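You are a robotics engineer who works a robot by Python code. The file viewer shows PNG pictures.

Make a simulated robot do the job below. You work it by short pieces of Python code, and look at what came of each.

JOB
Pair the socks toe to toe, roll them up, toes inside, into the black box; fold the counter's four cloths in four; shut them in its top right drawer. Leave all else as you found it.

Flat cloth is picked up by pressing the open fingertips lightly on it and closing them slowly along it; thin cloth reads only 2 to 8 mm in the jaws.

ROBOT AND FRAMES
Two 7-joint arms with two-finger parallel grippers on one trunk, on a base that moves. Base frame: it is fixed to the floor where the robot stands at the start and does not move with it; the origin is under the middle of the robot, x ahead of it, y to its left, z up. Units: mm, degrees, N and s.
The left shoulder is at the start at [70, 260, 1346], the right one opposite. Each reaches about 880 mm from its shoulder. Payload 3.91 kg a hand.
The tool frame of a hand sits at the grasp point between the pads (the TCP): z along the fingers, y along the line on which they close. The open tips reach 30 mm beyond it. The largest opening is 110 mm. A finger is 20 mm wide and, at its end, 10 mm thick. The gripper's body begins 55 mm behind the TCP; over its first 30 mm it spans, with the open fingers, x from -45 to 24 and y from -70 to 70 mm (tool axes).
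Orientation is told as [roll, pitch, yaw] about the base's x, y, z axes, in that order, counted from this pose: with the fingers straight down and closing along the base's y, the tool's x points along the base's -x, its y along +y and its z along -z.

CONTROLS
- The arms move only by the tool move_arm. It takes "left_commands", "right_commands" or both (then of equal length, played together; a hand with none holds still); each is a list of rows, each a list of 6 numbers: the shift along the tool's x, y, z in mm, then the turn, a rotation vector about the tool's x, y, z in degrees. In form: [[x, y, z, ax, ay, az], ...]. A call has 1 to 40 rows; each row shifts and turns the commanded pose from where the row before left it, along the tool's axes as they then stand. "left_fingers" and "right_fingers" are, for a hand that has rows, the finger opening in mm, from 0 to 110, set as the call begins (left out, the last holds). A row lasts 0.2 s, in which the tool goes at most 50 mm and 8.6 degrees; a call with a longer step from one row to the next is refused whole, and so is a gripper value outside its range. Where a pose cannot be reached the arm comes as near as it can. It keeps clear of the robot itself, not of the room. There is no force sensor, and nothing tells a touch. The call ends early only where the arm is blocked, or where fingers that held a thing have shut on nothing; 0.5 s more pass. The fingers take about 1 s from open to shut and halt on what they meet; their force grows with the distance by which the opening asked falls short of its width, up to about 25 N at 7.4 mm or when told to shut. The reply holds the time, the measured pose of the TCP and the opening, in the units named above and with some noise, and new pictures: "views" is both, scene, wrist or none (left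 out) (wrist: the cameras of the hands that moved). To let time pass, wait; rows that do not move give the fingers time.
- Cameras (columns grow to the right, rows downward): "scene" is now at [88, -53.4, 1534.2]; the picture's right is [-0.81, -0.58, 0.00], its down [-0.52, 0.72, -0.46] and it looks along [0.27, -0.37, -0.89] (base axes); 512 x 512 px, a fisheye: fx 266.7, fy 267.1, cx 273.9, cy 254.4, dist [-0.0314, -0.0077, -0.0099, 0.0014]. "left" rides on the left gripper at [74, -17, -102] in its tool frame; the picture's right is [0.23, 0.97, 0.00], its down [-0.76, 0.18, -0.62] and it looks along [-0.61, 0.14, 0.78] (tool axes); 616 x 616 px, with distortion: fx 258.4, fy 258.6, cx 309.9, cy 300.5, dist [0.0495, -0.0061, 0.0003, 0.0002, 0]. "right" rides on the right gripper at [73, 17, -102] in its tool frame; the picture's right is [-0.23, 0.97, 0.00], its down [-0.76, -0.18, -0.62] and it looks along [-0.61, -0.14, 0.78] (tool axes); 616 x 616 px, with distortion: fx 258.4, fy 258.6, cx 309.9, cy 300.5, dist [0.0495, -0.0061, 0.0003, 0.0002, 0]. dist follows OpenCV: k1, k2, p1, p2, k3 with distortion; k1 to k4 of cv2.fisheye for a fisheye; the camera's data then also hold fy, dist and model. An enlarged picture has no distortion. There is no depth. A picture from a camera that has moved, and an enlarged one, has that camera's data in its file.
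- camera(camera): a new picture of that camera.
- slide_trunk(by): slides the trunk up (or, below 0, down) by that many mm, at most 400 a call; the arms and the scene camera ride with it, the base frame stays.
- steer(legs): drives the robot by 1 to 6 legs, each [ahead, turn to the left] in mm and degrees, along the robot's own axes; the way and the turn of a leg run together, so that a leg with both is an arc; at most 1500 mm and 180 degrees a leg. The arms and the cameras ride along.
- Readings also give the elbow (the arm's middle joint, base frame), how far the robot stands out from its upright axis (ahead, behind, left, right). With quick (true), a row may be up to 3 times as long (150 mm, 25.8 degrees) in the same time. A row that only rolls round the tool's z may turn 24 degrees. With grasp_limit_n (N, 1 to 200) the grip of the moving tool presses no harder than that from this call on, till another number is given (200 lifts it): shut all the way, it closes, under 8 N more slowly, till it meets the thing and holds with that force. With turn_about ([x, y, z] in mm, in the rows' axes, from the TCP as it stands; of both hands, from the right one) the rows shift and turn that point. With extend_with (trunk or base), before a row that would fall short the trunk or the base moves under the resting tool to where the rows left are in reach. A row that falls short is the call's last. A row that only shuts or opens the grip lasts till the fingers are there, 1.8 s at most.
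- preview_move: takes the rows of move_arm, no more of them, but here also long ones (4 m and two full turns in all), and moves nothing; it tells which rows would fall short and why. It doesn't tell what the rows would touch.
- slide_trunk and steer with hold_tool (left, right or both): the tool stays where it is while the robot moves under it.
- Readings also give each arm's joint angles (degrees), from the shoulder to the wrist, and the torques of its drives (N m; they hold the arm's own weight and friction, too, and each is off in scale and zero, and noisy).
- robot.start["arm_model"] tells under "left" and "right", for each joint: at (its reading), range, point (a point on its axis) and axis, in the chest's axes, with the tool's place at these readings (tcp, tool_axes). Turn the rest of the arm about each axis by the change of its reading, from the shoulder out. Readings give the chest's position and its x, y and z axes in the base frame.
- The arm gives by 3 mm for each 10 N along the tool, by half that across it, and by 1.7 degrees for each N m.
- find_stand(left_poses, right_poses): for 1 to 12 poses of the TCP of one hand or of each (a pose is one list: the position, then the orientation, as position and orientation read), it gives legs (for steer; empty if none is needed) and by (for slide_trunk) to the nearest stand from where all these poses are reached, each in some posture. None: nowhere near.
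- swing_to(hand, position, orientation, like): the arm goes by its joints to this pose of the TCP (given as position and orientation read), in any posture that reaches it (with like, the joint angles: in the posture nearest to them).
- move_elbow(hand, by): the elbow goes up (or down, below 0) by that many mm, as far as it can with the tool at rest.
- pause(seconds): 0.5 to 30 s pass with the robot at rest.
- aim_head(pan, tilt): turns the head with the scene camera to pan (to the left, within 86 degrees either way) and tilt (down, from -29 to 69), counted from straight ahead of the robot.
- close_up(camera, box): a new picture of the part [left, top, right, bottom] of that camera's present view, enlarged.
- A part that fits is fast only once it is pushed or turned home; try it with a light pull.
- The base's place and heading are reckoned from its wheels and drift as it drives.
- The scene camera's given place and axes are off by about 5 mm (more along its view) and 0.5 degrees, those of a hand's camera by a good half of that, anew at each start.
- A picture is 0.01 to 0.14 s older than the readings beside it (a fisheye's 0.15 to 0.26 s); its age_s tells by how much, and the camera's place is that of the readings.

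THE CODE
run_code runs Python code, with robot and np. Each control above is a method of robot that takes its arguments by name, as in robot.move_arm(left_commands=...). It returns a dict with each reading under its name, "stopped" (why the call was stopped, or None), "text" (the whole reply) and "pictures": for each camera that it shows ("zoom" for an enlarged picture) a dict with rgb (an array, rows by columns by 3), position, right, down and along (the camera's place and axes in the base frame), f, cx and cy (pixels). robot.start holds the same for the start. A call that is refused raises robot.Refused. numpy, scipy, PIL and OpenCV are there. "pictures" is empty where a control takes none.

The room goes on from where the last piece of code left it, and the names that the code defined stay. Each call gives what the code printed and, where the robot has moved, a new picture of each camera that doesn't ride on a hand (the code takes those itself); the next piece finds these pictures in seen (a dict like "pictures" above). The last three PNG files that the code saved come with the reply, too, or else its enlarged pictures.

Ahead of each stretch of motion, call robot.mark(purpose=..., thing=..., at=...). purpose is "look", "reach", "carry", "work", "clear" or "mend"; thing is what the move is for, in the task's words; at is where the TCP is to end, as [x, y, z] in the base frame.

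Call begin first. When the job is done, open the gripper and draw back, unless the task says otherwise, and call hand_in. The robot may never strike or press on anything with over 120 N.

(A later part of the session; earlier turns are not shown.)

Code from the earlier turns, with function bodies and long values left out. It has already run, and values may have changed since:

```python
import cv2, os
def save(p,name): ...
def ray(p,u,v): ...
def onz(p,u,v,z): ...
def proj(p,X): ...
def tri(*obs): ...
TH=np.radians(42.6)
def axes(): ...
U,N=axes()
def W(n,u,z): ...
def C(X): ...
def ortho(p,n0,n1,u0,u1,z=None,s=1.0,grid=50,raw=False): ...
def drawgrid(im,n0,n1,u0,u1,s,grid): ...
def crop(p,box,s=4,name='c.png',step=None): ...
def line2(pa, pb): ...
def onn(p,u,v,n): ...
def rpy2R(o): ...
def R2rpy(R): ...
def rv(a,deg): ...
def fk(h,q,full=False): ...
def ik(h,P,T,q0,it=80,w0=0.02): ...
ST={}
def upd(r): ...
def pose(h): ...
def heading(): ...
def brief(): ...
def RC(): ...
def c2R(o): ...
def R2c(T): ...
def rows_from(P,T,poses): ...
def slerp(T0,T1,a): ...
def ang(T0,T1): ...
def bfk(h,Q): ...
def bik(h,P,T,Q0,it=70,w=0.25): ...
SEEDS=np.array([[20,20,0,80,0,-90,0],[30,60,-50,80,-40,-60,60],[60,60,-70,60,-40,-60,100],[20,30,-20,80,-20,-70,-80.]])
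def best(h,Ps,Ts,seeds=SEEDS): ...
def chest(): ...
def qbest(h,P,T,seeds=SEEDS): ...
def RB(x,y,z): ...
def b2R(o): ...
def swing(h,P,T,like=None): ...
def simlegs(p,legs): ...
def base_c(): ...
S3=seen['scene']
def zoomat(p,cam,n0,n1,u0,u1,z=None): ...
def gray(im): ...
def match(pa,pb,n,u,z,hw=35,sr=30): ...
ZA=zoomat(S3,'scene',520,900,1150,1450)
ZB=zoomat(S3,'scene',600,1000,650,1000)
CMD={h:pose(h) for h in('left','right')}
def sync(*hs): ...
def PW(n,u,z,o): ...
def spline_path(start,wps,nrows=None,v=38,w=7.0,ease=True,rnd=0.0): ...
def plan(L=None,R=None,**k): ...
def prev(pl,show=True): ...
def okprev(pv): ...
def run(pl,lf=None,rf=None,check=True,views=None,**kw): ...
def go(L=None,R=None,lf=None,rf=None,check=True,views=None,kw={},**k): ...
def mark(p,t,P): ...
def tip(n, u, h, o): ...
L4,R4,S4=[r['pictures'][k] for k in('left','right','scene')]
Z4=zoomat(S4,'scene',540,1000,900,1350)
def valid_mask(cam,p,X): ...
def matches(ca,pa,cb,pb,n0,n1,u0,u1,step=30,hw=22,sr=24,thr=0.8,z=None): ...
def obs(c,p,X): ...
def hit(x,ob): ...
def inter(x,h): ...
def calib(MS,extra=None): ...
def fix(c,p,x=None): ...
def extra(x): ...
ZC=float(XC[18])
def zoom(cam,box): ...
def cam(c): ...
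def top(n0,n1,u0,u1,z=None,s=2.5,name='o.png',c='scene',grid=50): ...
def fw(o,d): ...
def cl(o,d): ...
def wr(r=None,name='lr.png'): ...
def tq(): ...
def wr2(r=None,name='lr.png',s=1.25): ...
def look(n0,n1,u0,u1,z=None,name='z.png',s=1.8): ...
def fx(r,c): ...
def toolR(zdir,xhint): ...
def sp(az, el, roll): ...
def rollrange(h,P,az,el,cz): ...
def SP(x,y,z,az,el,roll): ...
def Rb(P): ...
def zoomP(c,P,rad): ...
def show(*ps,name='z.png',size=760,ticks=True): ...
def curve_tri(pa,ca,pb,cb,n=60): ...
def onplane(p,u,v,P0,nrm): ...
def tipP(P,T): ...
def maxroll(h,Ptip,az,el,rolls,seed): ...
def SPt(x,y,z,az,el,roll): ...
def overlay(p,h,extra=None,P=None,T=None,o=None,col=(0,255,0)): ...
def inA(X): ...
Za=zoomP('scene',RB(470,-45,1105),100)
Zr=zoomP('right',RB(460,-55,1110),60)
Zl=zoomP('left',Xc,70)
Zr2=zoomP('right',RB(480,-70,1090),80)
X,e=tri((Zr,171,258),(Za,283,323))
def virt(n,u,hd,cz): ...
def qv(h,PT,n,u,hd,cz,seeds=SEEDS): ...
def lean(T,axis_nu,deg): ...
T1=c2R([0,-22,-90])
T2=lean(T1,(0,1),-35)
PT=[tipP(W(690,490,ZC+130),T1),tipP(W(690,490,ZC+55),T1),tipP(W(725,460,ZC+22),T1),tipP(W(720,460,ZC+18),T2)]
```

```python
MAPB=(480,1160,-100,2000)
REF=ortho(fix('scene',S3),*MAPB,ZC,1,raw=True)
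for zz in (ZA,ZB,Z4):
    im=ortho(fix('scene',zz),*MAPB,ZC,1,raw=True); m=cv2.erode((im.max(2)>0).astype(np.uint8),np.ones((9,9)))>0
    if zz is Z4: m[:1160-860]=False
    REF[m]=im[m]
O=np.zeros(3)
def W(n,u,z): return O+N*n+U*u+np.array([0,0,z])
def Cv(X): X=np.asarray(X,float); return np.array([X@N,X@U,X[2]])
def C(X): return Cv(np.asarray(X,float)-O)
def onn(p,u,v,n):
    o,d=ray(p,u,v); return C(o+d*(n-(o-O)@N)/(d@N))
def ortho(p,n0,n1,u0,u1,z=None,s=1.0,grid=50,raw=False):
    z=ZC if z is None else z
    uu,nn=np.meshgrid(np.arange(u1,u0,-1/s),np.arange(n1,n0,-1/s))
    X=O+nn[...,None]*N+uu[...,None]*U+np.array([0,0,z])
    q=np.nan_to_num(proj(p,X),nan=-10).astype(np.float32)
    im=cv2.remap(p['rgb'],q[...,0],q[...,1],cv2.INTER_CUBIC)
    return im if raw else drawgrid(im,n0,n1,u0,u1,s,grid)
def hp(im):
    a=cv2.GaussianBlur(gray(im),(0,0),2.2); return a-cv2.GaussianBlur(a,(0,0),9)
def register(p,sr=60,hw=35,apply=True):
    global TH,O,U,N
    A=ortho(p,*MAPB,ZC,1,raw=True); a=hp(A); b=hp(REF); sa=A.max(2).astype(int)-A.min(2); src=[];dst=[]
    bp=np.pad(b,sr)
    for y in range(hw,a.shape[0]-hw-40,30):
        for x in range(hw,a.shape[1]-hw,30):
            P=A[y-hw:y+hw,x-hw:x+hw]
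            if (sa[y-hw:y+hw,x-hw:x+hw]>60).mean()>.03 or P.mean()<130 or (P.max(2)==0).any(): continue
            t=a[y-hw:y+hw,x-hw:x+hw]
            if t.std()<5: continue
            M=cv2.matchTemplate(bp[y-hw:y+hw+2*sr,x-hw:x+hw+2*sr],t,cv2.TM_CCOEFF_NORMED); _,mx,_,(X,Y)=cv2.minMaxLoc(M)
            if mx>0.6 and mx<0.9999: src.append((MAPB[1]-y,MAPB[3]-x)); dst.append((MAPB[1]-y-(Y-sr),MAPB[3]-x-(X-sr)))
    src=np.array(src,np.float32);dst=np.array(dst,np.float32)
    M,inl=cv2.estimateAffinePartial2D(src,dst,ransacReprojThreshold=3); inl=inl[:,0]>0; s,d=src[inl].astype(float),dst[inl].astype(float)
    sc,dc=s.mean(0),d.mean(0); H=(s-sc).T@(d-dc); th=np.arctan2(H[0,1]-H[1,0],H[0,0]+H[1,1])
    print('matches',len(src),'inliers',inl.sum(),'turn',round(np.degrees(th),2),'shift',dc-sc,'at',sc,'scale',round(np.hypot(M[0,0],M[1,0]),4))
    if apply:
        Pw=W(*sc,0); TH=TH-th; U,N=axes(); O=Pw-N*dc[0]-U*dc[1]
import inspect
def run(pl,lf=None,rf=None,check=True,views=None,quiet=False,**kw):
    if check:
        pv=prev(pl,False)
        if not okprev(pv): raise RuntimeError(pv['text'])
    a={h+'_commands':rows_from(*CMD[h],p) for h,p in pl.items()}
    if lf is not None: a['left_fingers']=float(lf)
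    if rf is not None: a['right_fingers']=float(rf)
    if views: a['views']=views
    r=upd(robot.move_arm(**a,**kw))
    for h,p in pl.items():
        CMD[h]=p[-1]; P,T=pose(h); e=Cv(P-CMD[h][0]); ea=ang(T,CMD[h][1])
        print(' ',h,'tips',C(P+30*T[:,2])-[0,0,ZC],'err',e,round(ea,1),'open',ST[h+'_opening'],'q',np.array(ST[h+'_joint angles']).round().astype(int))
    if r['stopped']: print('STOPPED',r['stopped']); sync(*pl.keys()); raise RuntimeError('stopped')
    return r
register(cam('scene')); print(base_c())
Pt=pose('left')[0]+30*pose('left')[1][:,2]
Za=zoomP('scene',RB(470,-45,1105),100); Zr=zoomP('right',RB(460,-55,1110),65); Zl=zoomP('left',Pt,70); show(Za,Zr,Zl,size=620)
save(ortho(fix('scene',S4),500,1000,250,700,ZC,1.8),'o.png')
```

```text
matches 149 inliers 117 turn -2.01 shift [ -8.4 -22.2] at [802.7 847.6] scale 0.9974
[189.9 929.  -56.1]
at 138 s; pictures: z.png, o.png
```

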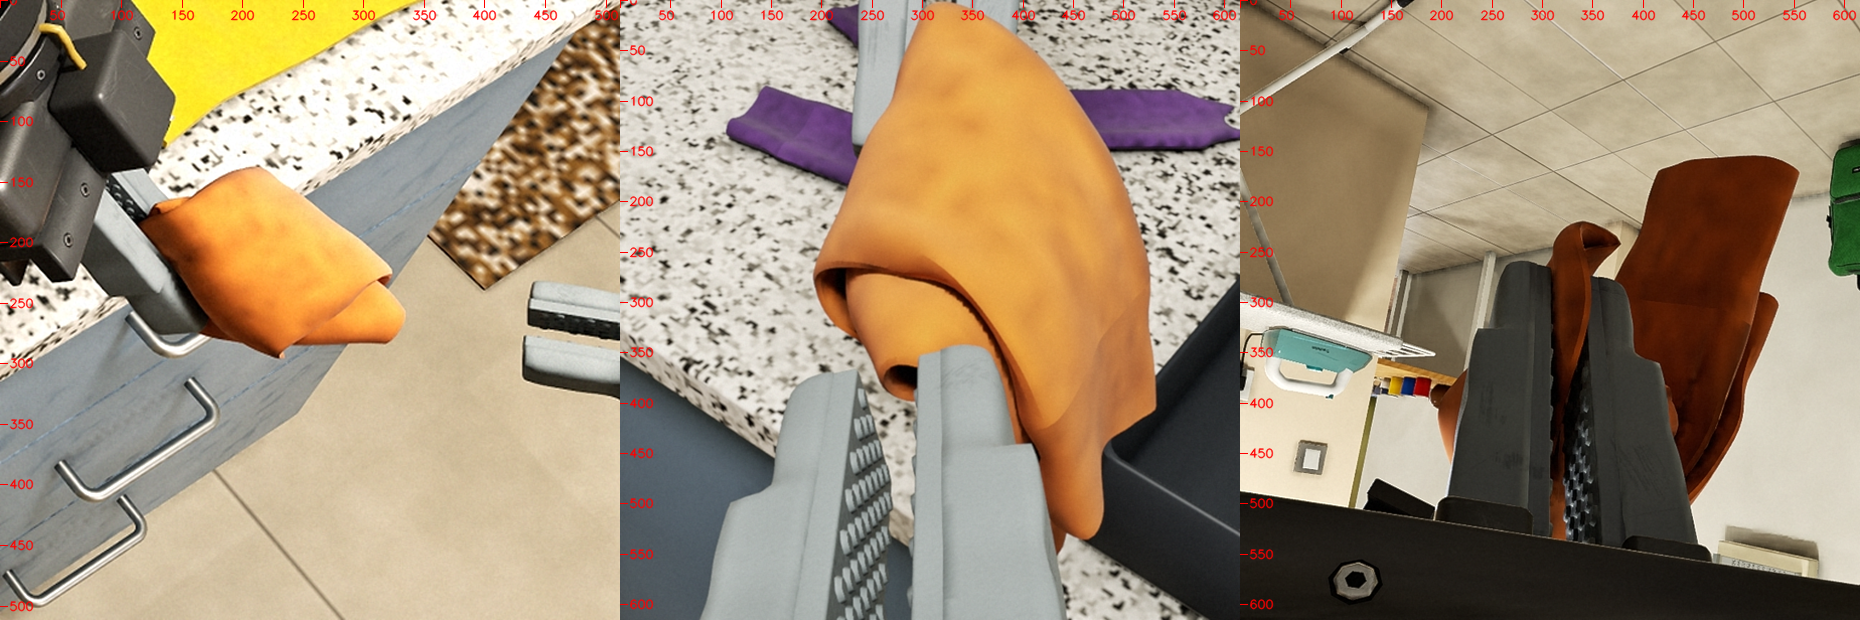

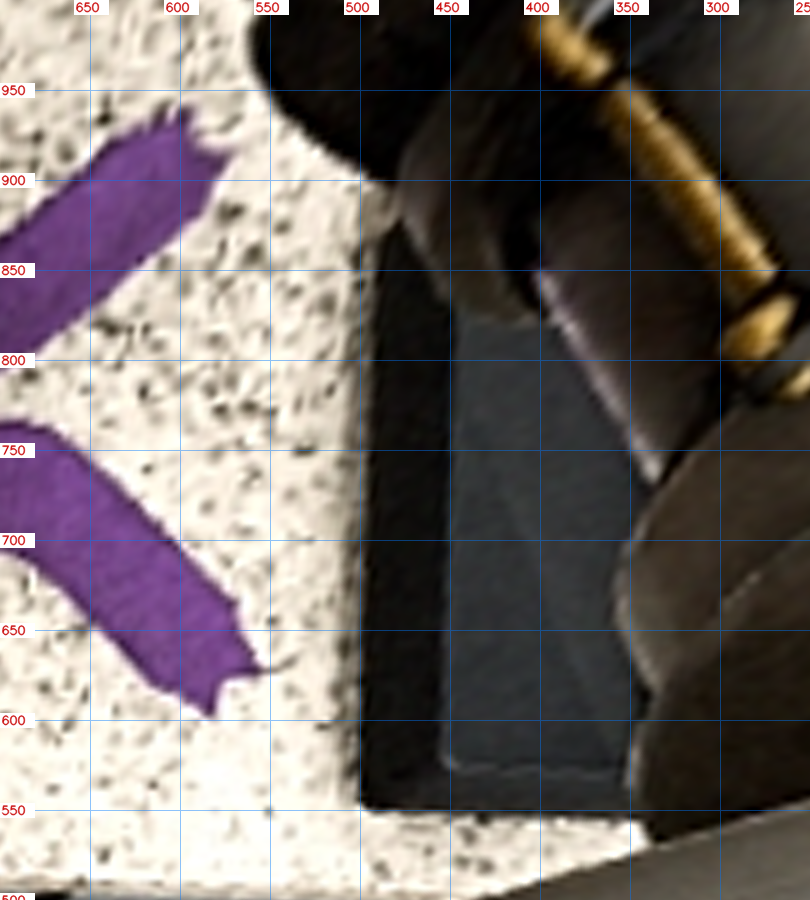

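```python
from contextlib import contextmanager
@contextmanager
def frame(th,o):
    global TH,O,U,N
    sv=(TH,O); TH,O=th,o; U,N=axes()
    try: yield
    finally: TH,O=sv; U,N=axes()
with frame(np.radians(42.6),np.zeros(3)):
    ims=[ortho(fix('scene',S3),520,1000,250,600,z,1.6) for z in (ZC,ZC+65)]
ims.append(ortho(zoomat(cam('scene'),'scene',520,1000,250,600),520,1000,250,600,ZC+65,1.6))
im=np.hstack(ims); save((255*(im/255.)**0.6).astype(np.uint8),'o.png')
```

```text
at 138 s; pictures: o.png
```

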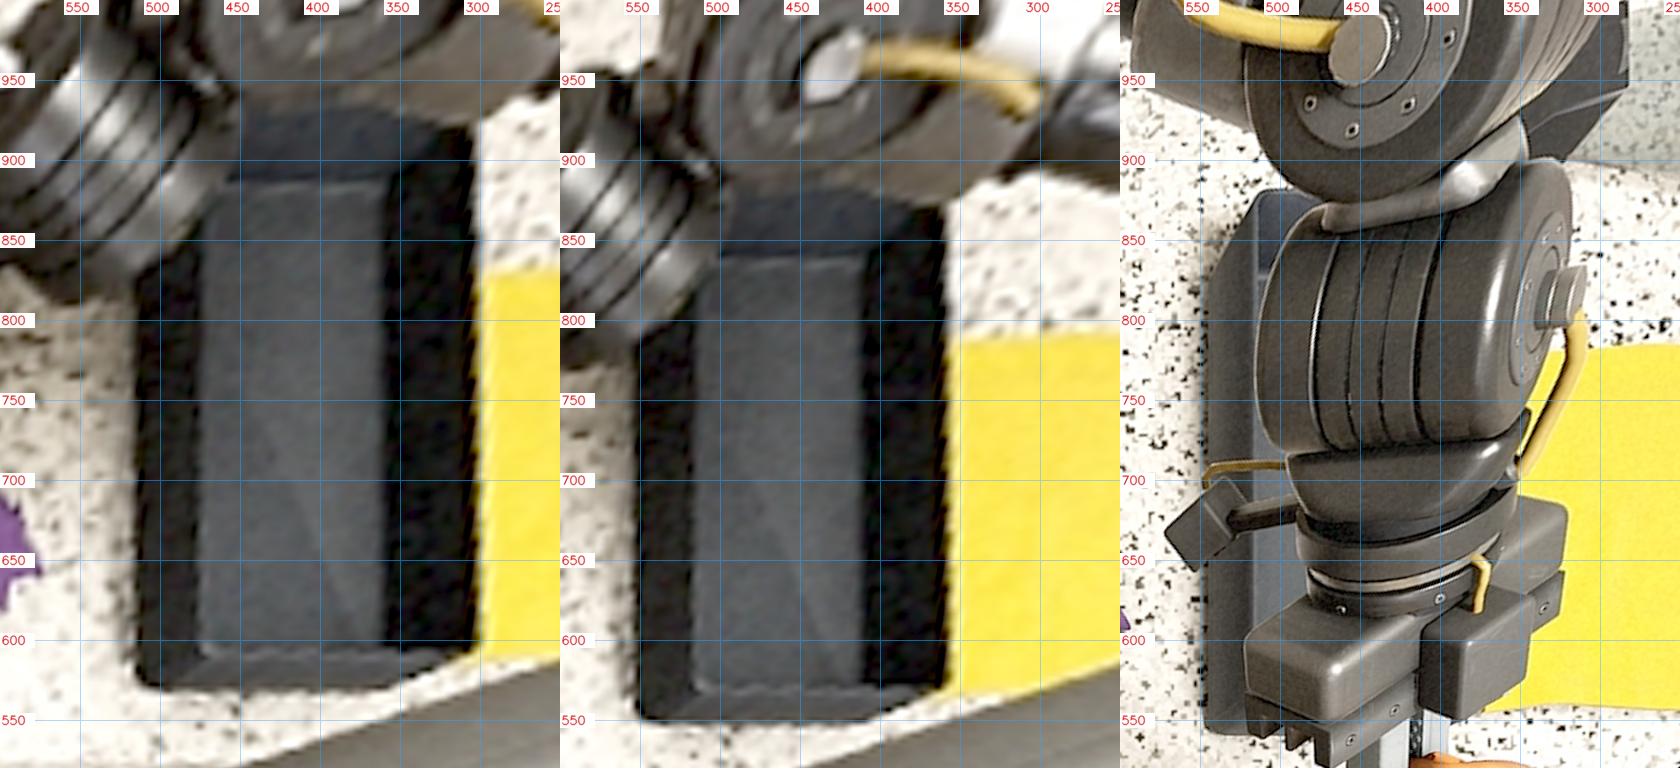

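```python
for k,o in [('nose',((Zr,262,378),(Za,334,268))),('edge',((Zr,194,272),(Za,233,295))),('cuffA',((Zr,531,405),(Zl,535,292))),('cuffB',((Zr,478,525),(Zl,557,174)))]:
    X,e=tri(*o); print(k,Rb(X)-Rb(Pt),e)
for yy in(-30,-45,-60): print(yy,[Rb(onplane(Zl,*q,RB(0,Rb(Pt)[1]+yy,0),RB(0,1,0)-RB(0,0,0)))-Rb(Pt) for q in[(418,172),(557,174),(345,222)]])
```

```text
nose [ -1.6 -63.8  37.8] [5.1, 5.1]
edge [-20.4 -29.   26.6] [1.4, 1.4]
cuffA [ 63.3 -17.  -20.3] [0.4, 0.4]
cuffB [ 63.8 -24.5 -61. ] [5.3, 5.3]
-30 [array([ 29. , -30. , -53.1]), array([ 72. , -30. , -62.6]), array([ 10. , -30. , -33.5])]
-45 [array([ 33.1, -45. , -60.6]), array([ 79.7, -45. , -71. ]), array([ 12.5, -45. , -39.4])]
-60 [array([ 37.1, -60. , -68.1]), array([ 87.4, -60. , -79.3]), array([ 15. , -60. , -45.2])]
at 138 s; pictures: none, as the robot has not moved
```

```python
T1=c2R([0,-27,-92]); T1b=c2R([0,-22,-90])
mark("carry","orange roll",W(720,442,ZC+50))
pl=plan([tipP(W(600,500,ZC+215),slerp(CMD['left'][1],T1,.75)),tipP(W(645,488,ZC+150),T1),tipP(W(648,488,ZC+76),T1)],None,v=30,w=7)
pl['left']+=spline_path(pl['left'][-1],[tipP(W(680,465,ZC+55),T1b),tipP(W(722,443,ZC+30),T1b)],v=18)
prev(pl); r=run(pl)
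Pt=pose('left')[0]+30*pose('left')[1][:,2]
Za=zoomP('scene',Pt+[0,0,20],130); Zr=zoomP('right',Pt,130); Zl=zoomP('left',Pt,90)
def br(p,g=0.7): q=dict(p); q['rgb']=(255*(p['rgb']/255.)**g).astype(np.uint8); return q
show(br(Za),br(Zr),br(Zl),size=620)
```

```text
20 rows: every row is in reach
  left tips [721.8 443.6  30. ] err [-0.2  0.5  0.1] 0.2 open 5.2 q [ 61   7 -78  23 -45  -8  60]
at 143 s; pictures: scene, z.png
```

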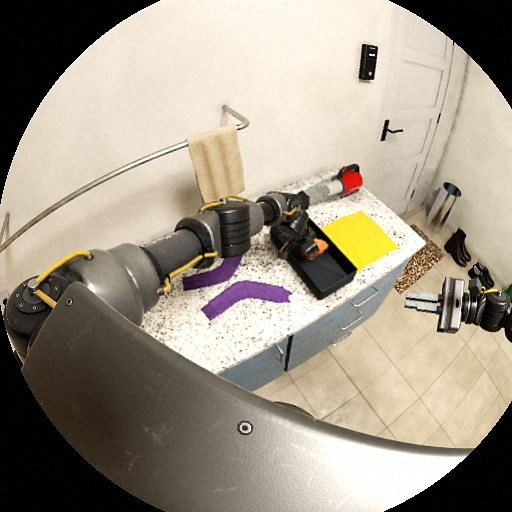

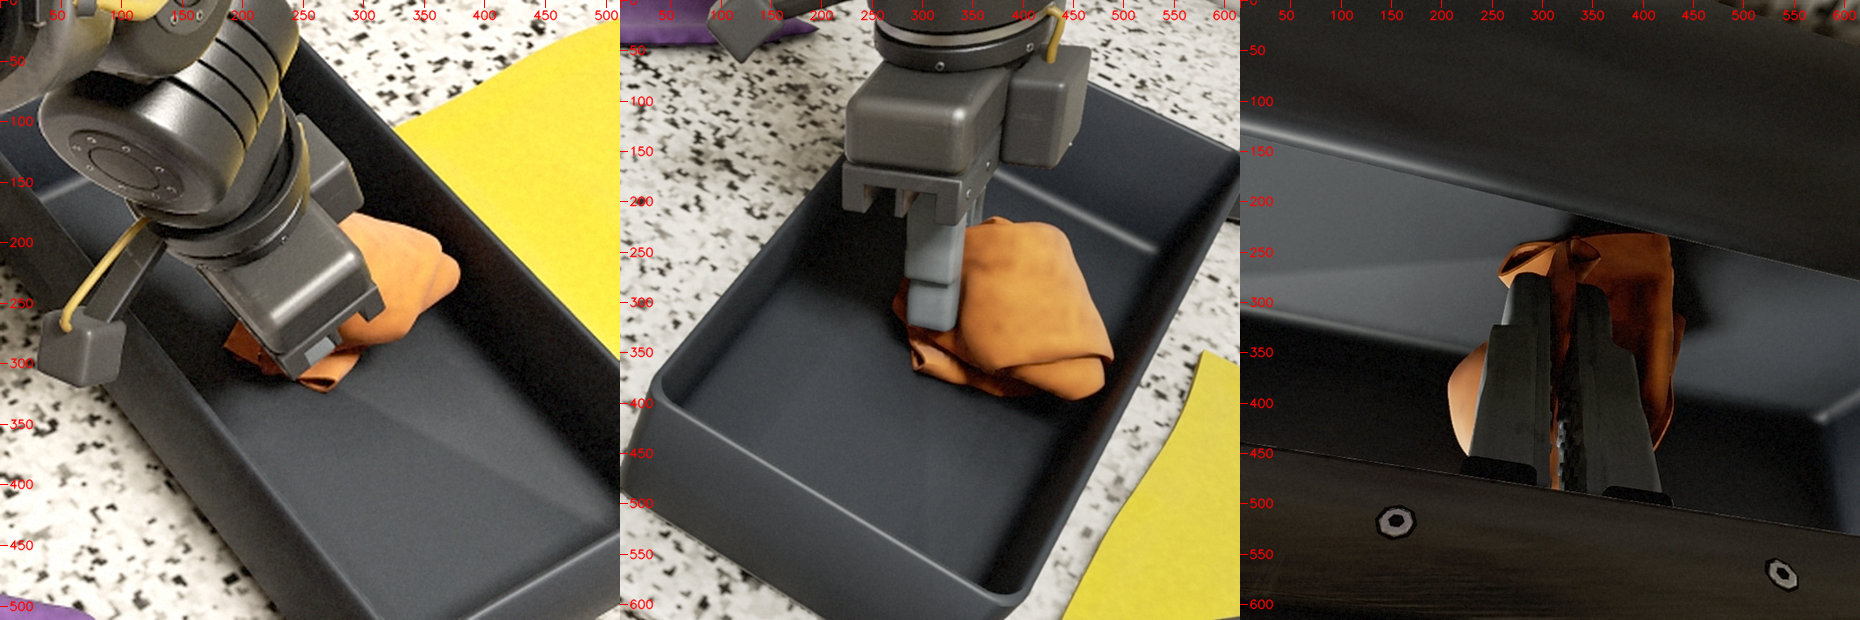

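```python
T2=lean(c2R([0,-17,-90]),(0,1),-36)
mark("work","orange roll",W(700,443,ZC+45))
r=go(tipP(W(708,444,ZC+21),T2),None,v=12,w=6)
Pt=pose('left')[0]+30*pose('left')[1][:,2]
Zr0=zoomP('right',Pt,110)
mark("clear","orange roll",W(600,520,ZC+200))
r=go(tipP(W(700,444,ZC+26),T2),None,lf=30,nrows=2)
r=go([tipP(W(700,444,ZC+26)-T2[:,2]*45,T2),tipP(W(650,480,ZC+110),lean(c2R([0,-25,-90]),(0,1),-25))],None,v=20)
Za=zoomP('scene',Pt,100); Zr=zoomP('right',Pt,100); Zl=zoomP('left',Pt,90)
show(br(Zr0),br(Zr),name='a.png'); show(br(Za),br(Zl))
```

```text
left tips [707.8 444.9  21.6] err [-0.1  0.9  0.7] 0.3 open 4.8 q [ 57   2 -94  40 -34 -49  70]
  left tips [700.1 444.6  26.5] err [0.1 0.7 0.5] 0.1 open 29.6 q [ 57   3 -94  42 -36 -51  71]
  left tips [650.4 480.9 110.3] err [0.4 0.9 0.3] 0.1 open 29.6 q [ 57  18 -79  80 -55 -60  86]
at 148 s; pictures: scene, a.png, z.png
```

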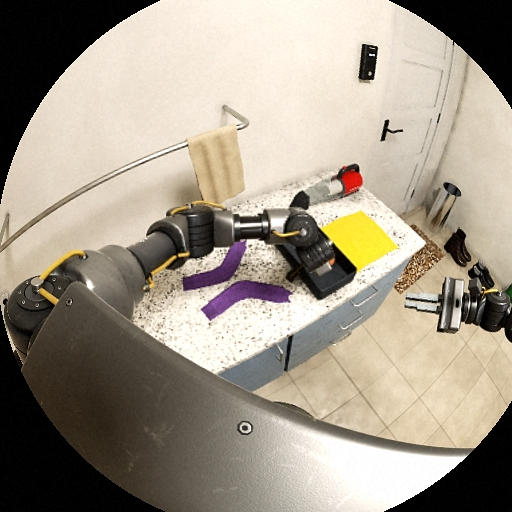

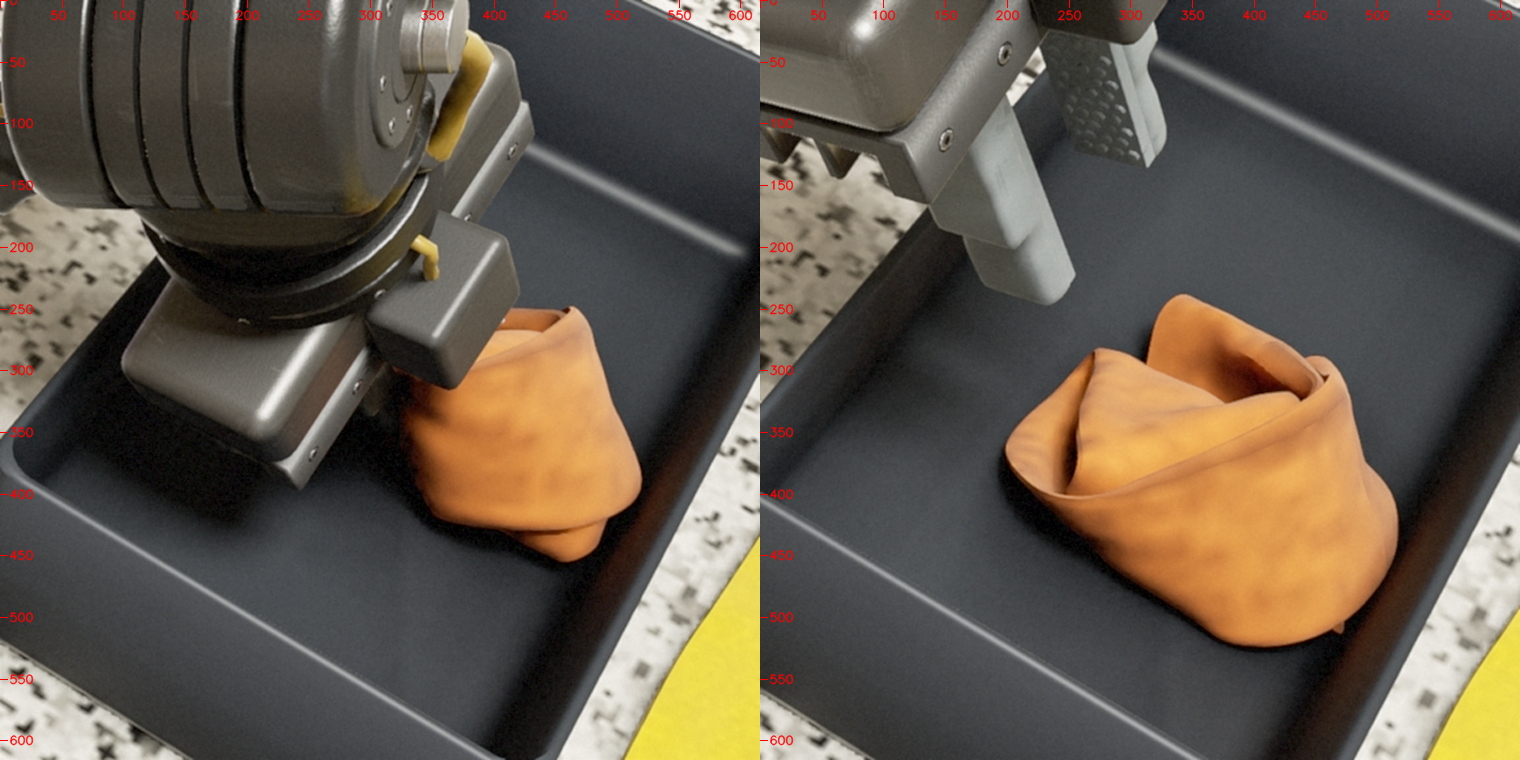

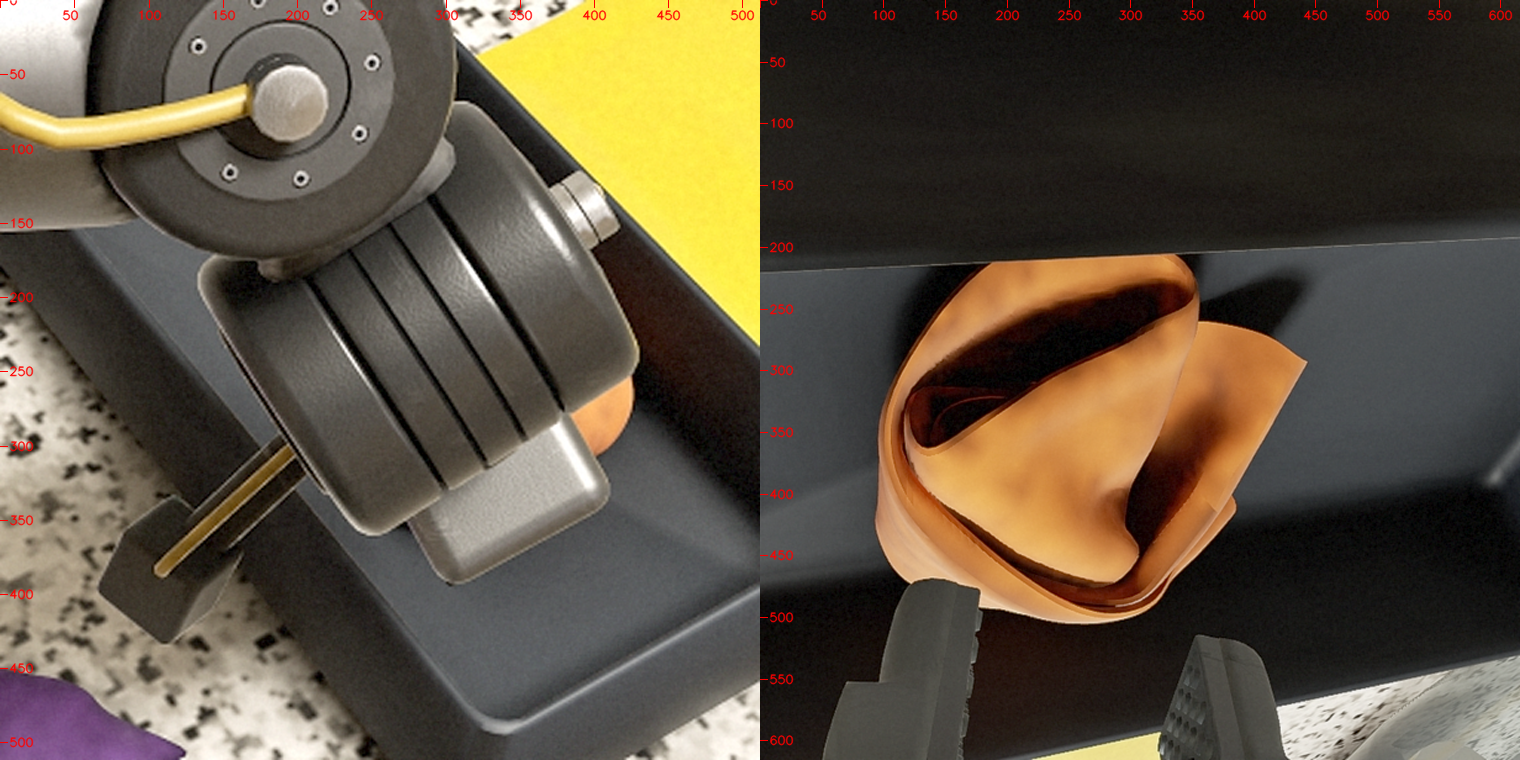

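```python
Pc=W(690,420,ZC+25)
Zr=zoomP('right',Pc,68); Zl=zoomP('left',Pc+U*15,60)
show(br(Zr,.6),br(Zl,.45),size=900)
```

```text
at 148 s; pictures: z.png
```

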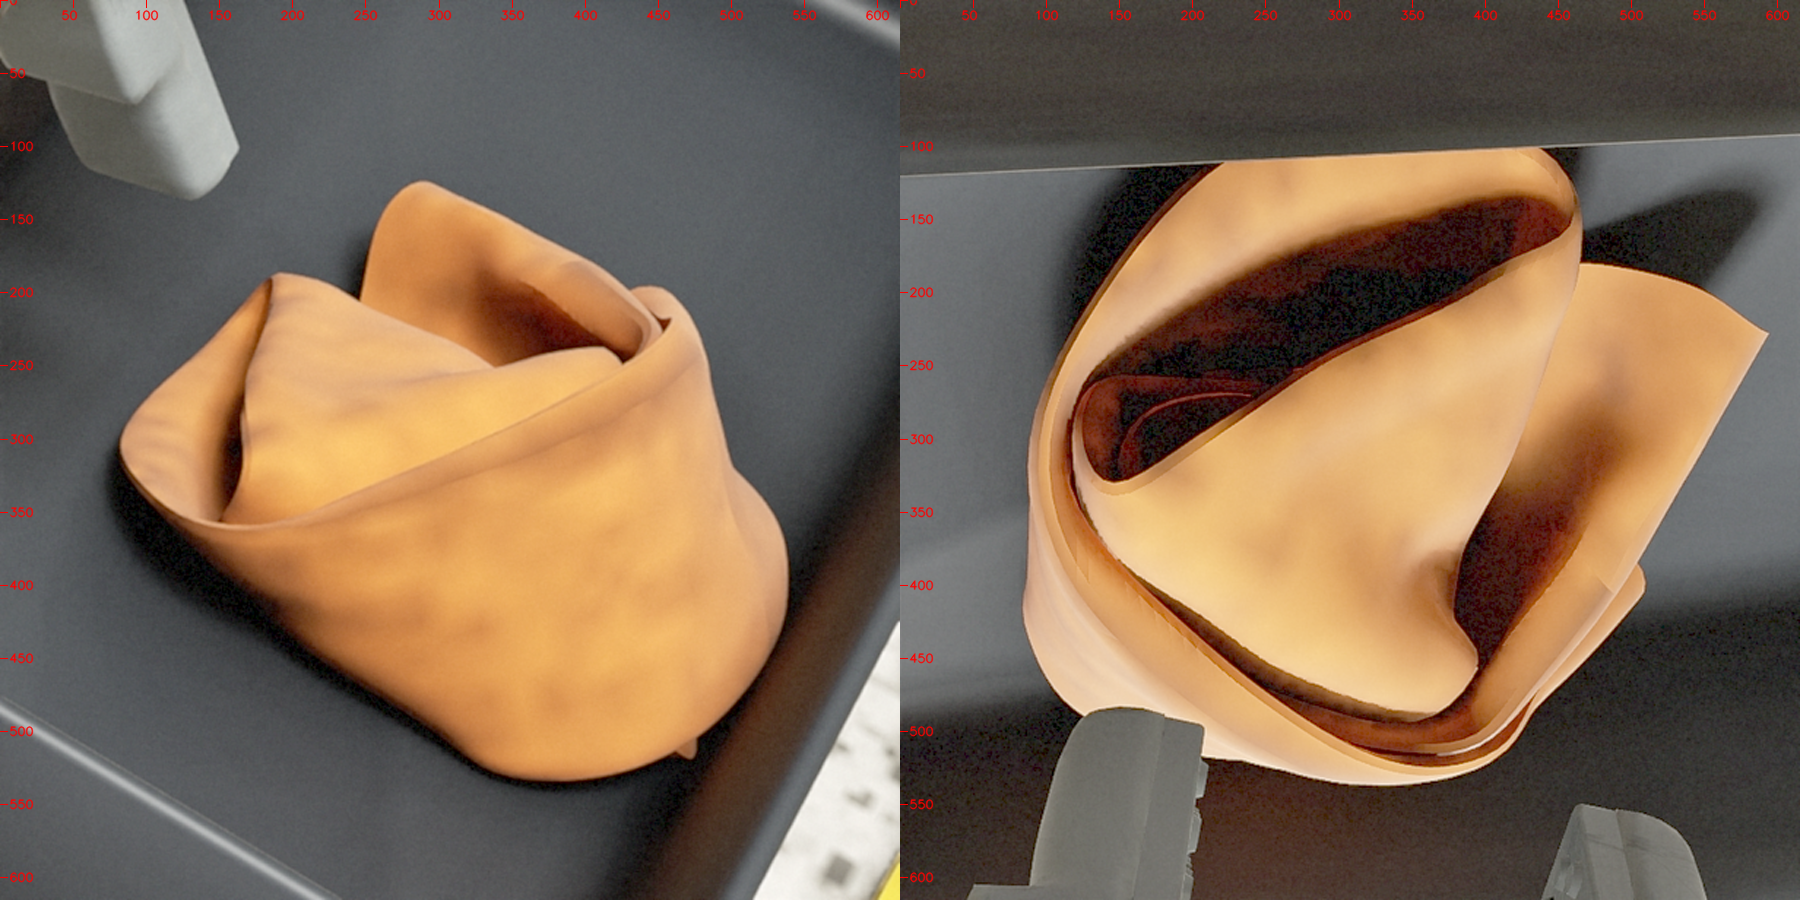

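```python
ZP=top(580,980,540,920,ZC+4,2.3)
for n,u,h,o in [(861,847,0,[0,0,-178]),(728,825,5,[0,0,-5]),(728,825,0,[0,-28,9])]:
    print(qbest('left',*tip(n,u,h,o)))
for ln in (25,35,45):
  for yaw in (-178,-90,-5):
    T=lean(c2R([0,0,yaw]),(1,0),-ln); print(ln,yaw,Cv(T[:,2]),[round(qbest('left',*tipP(W(n,u,ZC+275),T))[1]) for n,u in[(850,780),(740,680),(705,600)]])
```

```text
(array([ 45.6,  54.2, -75.7,  67.4, -58.9, -13.5, -25.9]), np.float64(25.094948416929803))
(array([  0.1,   3.7,  13.3,  97.7,  22.6, -99.3,  15.4]), np.float64(15.709956705355566))
(array([  0.6,  34.6, -41. , 103. ,  26.5, -88.8,  82.6]), np.float64(26.22521689168026))
25 -178 [-0.  -0.4 -0.9] [21, 20, 20]
25 -90 [-0.  -0.4 -0.9] [21, 19, 18]
25 -5 [-0.  -0.4 -0.9] [6, -1, -1]
35 -178 [ 0.  -0.6 -0.8] [35, 22, 26]
35 -90 [ 0.  -0.6 -0.8] [35, 22, 25]
35 -5 [ 0.  -0.6 -0.8] [14, -1, -1]
45 -178 [ 0.  -0.7 -0.7] [34, 21, 25]
45 -90 [ 0.  -0.7 -0.7] [34, 21, 25]
45 -5 [ 0.  -0.7 -0.7] [20, 2, 1]
at 148 s; pictures: o.png
```

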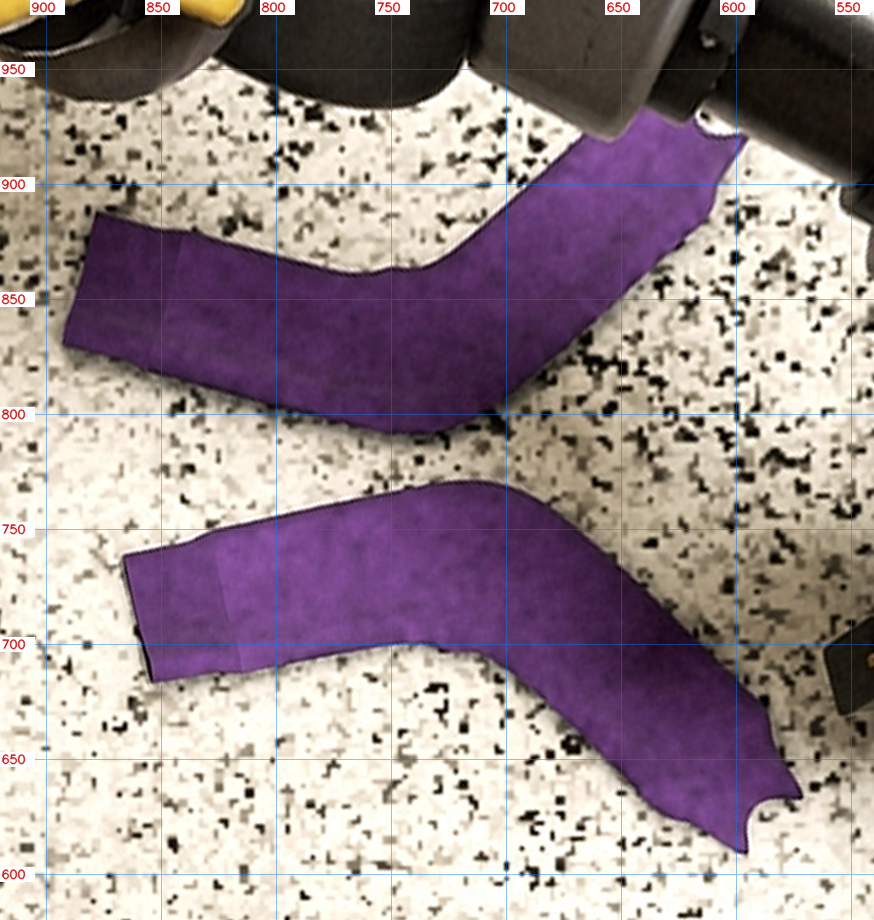

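```python
oP=[0,-6,3]; aP=np.array([854,859.])
mark("reach","far purple sock",tip(*aP,0,oP))
pl=plan([tip(720,640,130,[0,-15,-50]),tip(*aP,70,oP),tip(*aP,12,oP)],None,v=36,w=7); prev(pl)
r=run(pl,lf=36)
r=go(tip(*aP,0.3,oP),None,v=6,views='wrist')
def wr1(r,c,name='w.png'):
    p=(r['pictures'][c] if r and c in r['pictures'] else cam(c))['rgb']; save(cv2.resize(p[60:400,110:500],None,fx=2,fy=2,interpolation=cv2.INTER_CUBIC)[::-1,::-1],name)
wr1(r,'left')
Zo=zoomP('scene',Pc,85); Zr=zoomP('right',Pc,85); show(br(Zo,.6),br(Zr,.6))
```

```text
19 rows: every row is in reach
  left tips [854.1 860.3  13.4] err [0.  1.4 0.4] 0.2 open 35.6 q [ 42  58 -73  79 -58 -24 161]
  left tips [854.  860.1   2.8] err [-0.1  1.1  1.5] 0.2 open 35.6 q [ 41  58 -73  78 -56 -24 159]
at 153 s; pictures: scene, w.png, z.png
```

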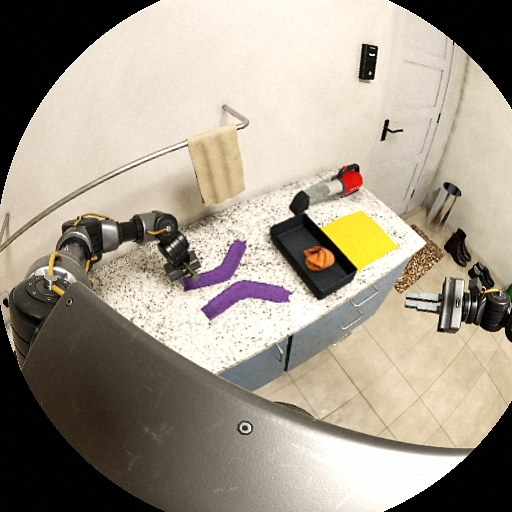

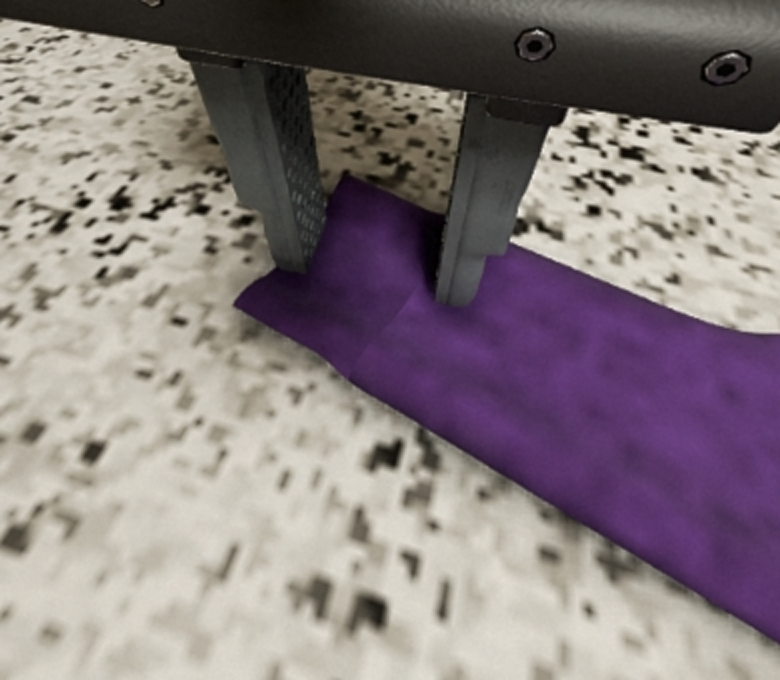

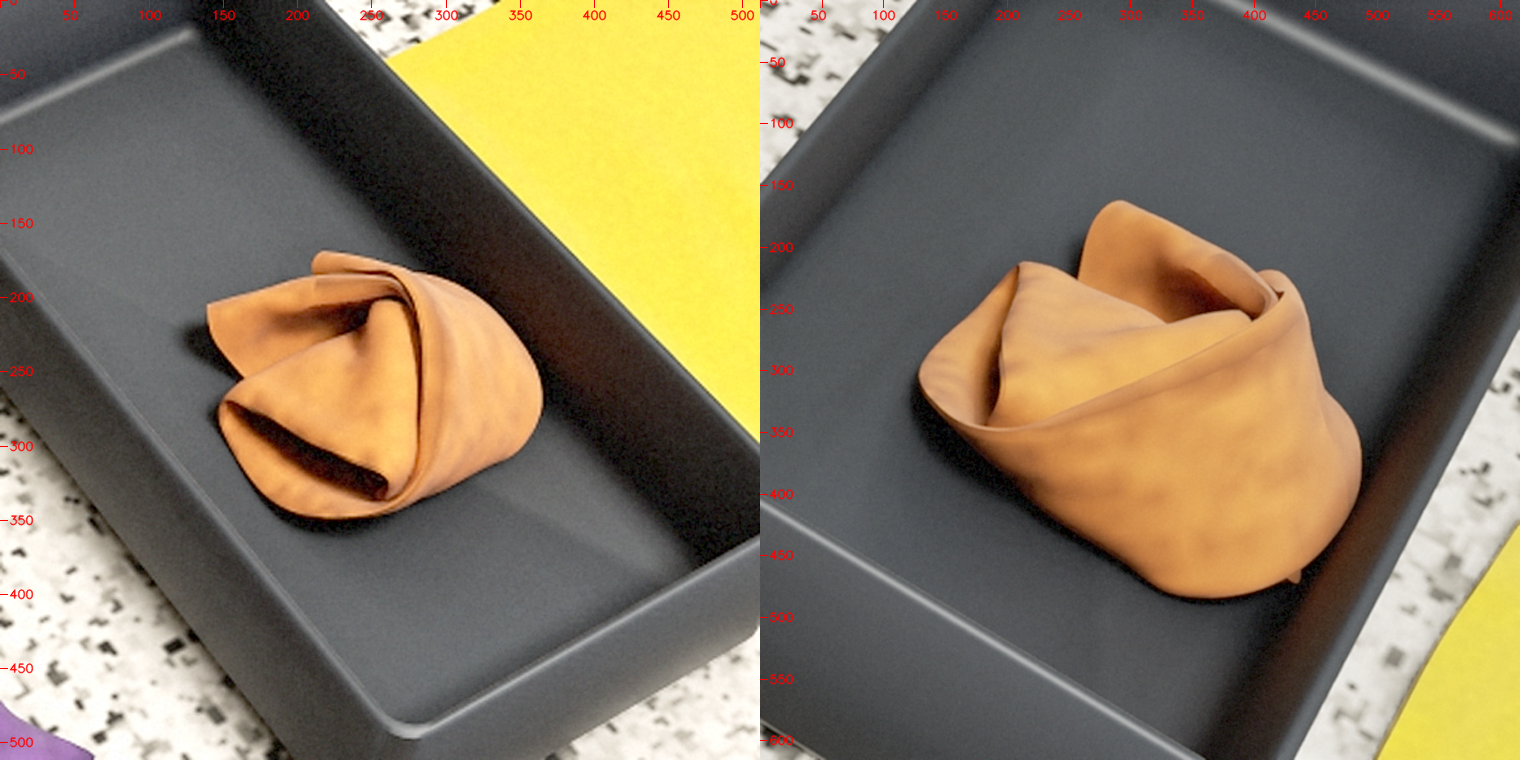

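```python
bP=aP+cl(oP,-13)
r=go(tip(*bP,0.5,oP),None,lf=0,nrows=5,ease=False,kw=dict(grasp_limit_n=7.5))
def tl(n,u,h,yaw,toward,deg):
    # vertical hand at this yaw, then fingers leaned by deg toward the azimuth `toward` (counter frame)
    a=np.radians(toward); T=lean(c2R([0,0,yaw]),(np.sin(a),-np.cos(a)),deg); return tipP(W(n,u,ZC+h),T)
print(Cv(tl(0,0,0,0,-90,30)[1][:,2]))
wp=[tl(850,830,90,0,-45,12),tl(845,795,190,-10,-55,25),tl(825,760,275,-35,-65,35),tl(760,680,300,-110,-85,36),tl(694,600,300,-187,-95,34)]
mark("carry","far purple sock",W(717,822,ZC+35))
pl=plan(wp,None,v=28,w=7.5); prev(pl)
assert 2.5<ST['left_opening']<9
r=run(pl,kw=None) if False else run(pl,lf=0,grasp_limit_n=20)
upd(robot.pause(seconds=1.0))
Za=zoomP('scene',W(670,600,ZC+140),190); Zr=zoomP('right',W(650,600,ZC+90),130); show(Za,Zr)
```

```text
left tips [854.3 847.8   2.8] err [-0.4  1.7  1.3] 0.1 open 18.4 q [ 42  56 -73  76 -58 -24 159]
[-0.  -0.5 -0.9]
35 rows: every row is in reach
Traceback (most recent call last):
  File "code71", line 11, in <module>
    assert 2.5<ST['left_opening']<9
           ^^^^^^^^^^^^^^^^^^^^^^^^
AssertionError
at 155 s; pictures: scene
```

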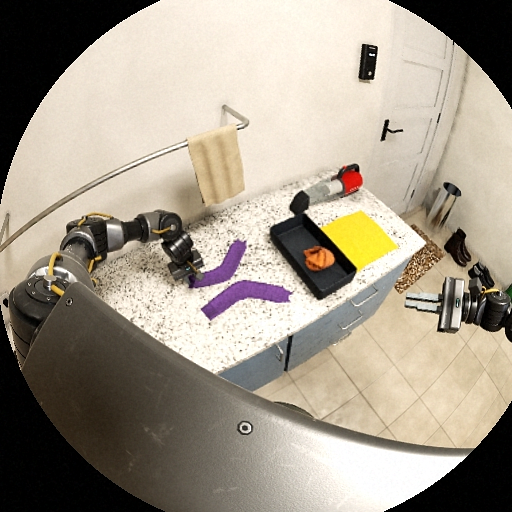

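```python
r=go(tip(*bP,1.0,oP),None,lf=0,nrows=2,ease=False,views='wrist',kw=dict(grasp_limit_n=20)); wr1(r,'left')
assert 2<ST['left_opening']<9
pl=plan(wp,None,v=28,w=7.5)
r=run(pl)
upd(robot.pause(seconds=1.0))
Za=zoomP('scene',W(670,600,ZC+140),190); Zr=zoomP('right',W(650,600,ZC+90),130); show(Za,Zr)
```

```text
left tips [854.1 847.    2.9] err [-0.5  1.   0.9] 0.2 open 3.2 q [ 42  56 -73  76 -58 -24 159]
  left tips [694.1 600.6 299.7] err [ 0.1  0.6 -0.3] 0.1 open 3.2 q [ 70  52 -68 116 -68 -20  13]
at 165 s; pictures: scene, w.png, z.png
```

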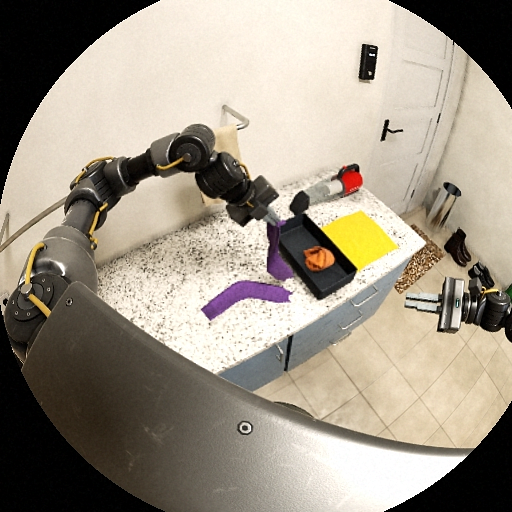

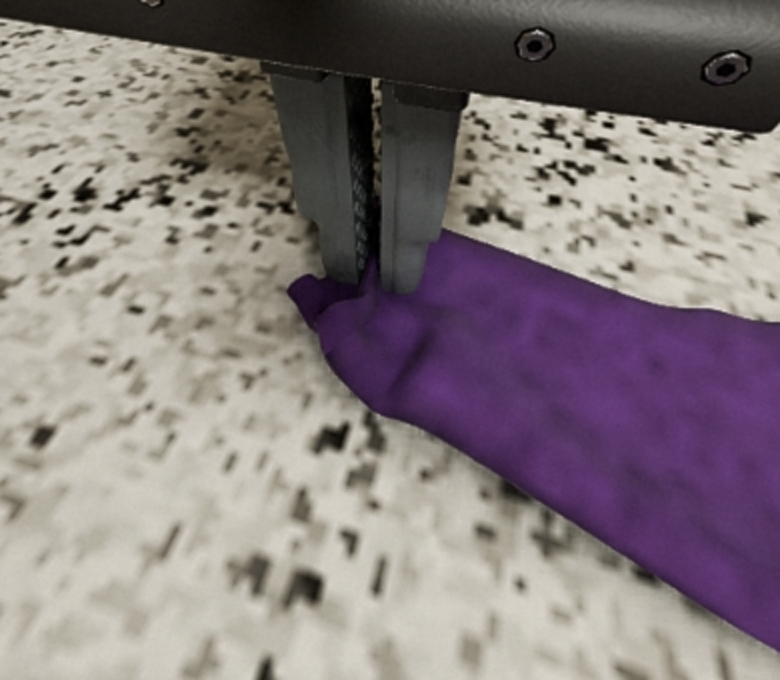

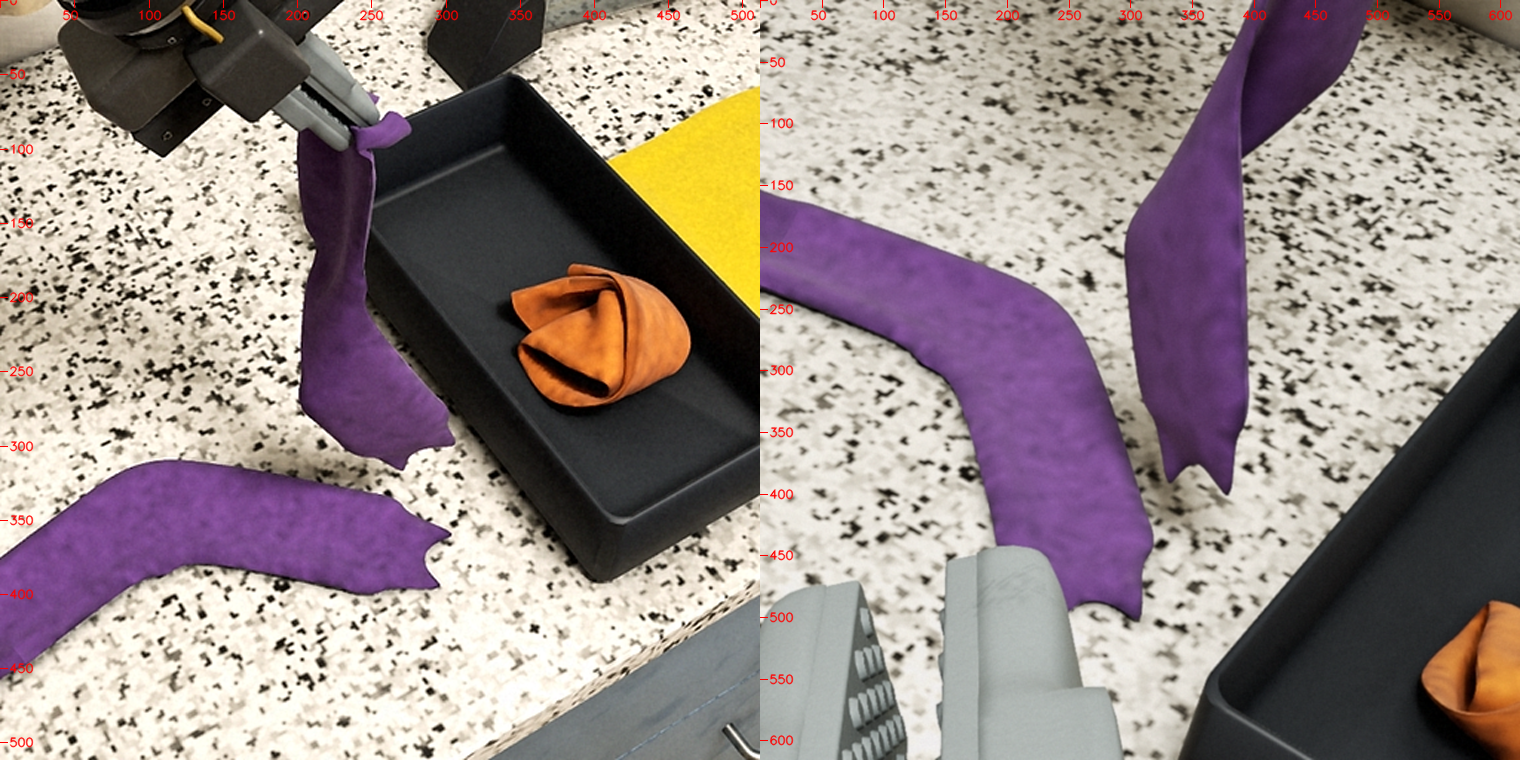

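```python
for k,a,b in [('tip1',(306,297),(379,400)),('tip2',(272,316),(331,391)),('heel',(203,268),(297,190))]:
    X,e=tri((Za,*a),(Zr,*b)); print(k,C(X)-[0,0,ZC],e)
for X,e in curve_tri(Za,[(300,270),(280,245),(260,222),(247,200),(248,160)],Zr,[(379,400),(394,330),(392,200),(388,110),(392,50),(400,20)]): print('inner',C(X)-[0,0,ZC],e)
for X,e in curve_tri(Za,[(240,302),(215,281),(203,262),(204,225),(212,170)],Zr,[(331,391),(320,350),(304,305),(296,200),(325,150),(375,50),(395,0)]): print('outer',C(X)-[0,0,ZC],e)
```

```text
tip1 [654.6 557.9  59.8] [2.1, 2.1]
tip2 [663.6 585.1  41.3] [1.5, 1.5]
heel [692.2 634.3 110.1] [4.3, 4.3]
inner [654.  567.4 111.4] 0.0
inner [661.  583.3 148.7] 0.0
inner [668.4 597.3 179.3] 0.0
inner [677.6 603.2 198.5] 0.5
inner [689.9 597.4 205.4] 14.9
outer [666.9 614.9  86.3] 0.0
outer [679.3 630.4 112.9] 0.0
outer [695.1 631.8 120.7] 0.0
outer [703.3 625.2 155.2] 0.1
outer [710.5 614.7 194. ] 8.3
at 165 s; pictures: none, as the robot has not moved
```

```python
h1=tl(653,553,278,-270,-178,30)
pl=plan([tl(675,575,292,-230,-138,32),h1],None,v=20,w=7); prev(pl)
r=run(pl); upd(robot.pause(seconds=1.0))
Za=zoomP('scene',W(640,590,ZC+80),130); Zr=zoomP('right',W(640,580,ZC+70),110); show(Za,Zr)
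```

```text
14 rows: every row is in reach
  left tips [652.4 553.  278. ] err [-0.6  0.1 -0. ] 0.2 open 3.2 q [  92   25 -106   67  -70   37  -79]
at 170 s; pictures: scene, z.png
```

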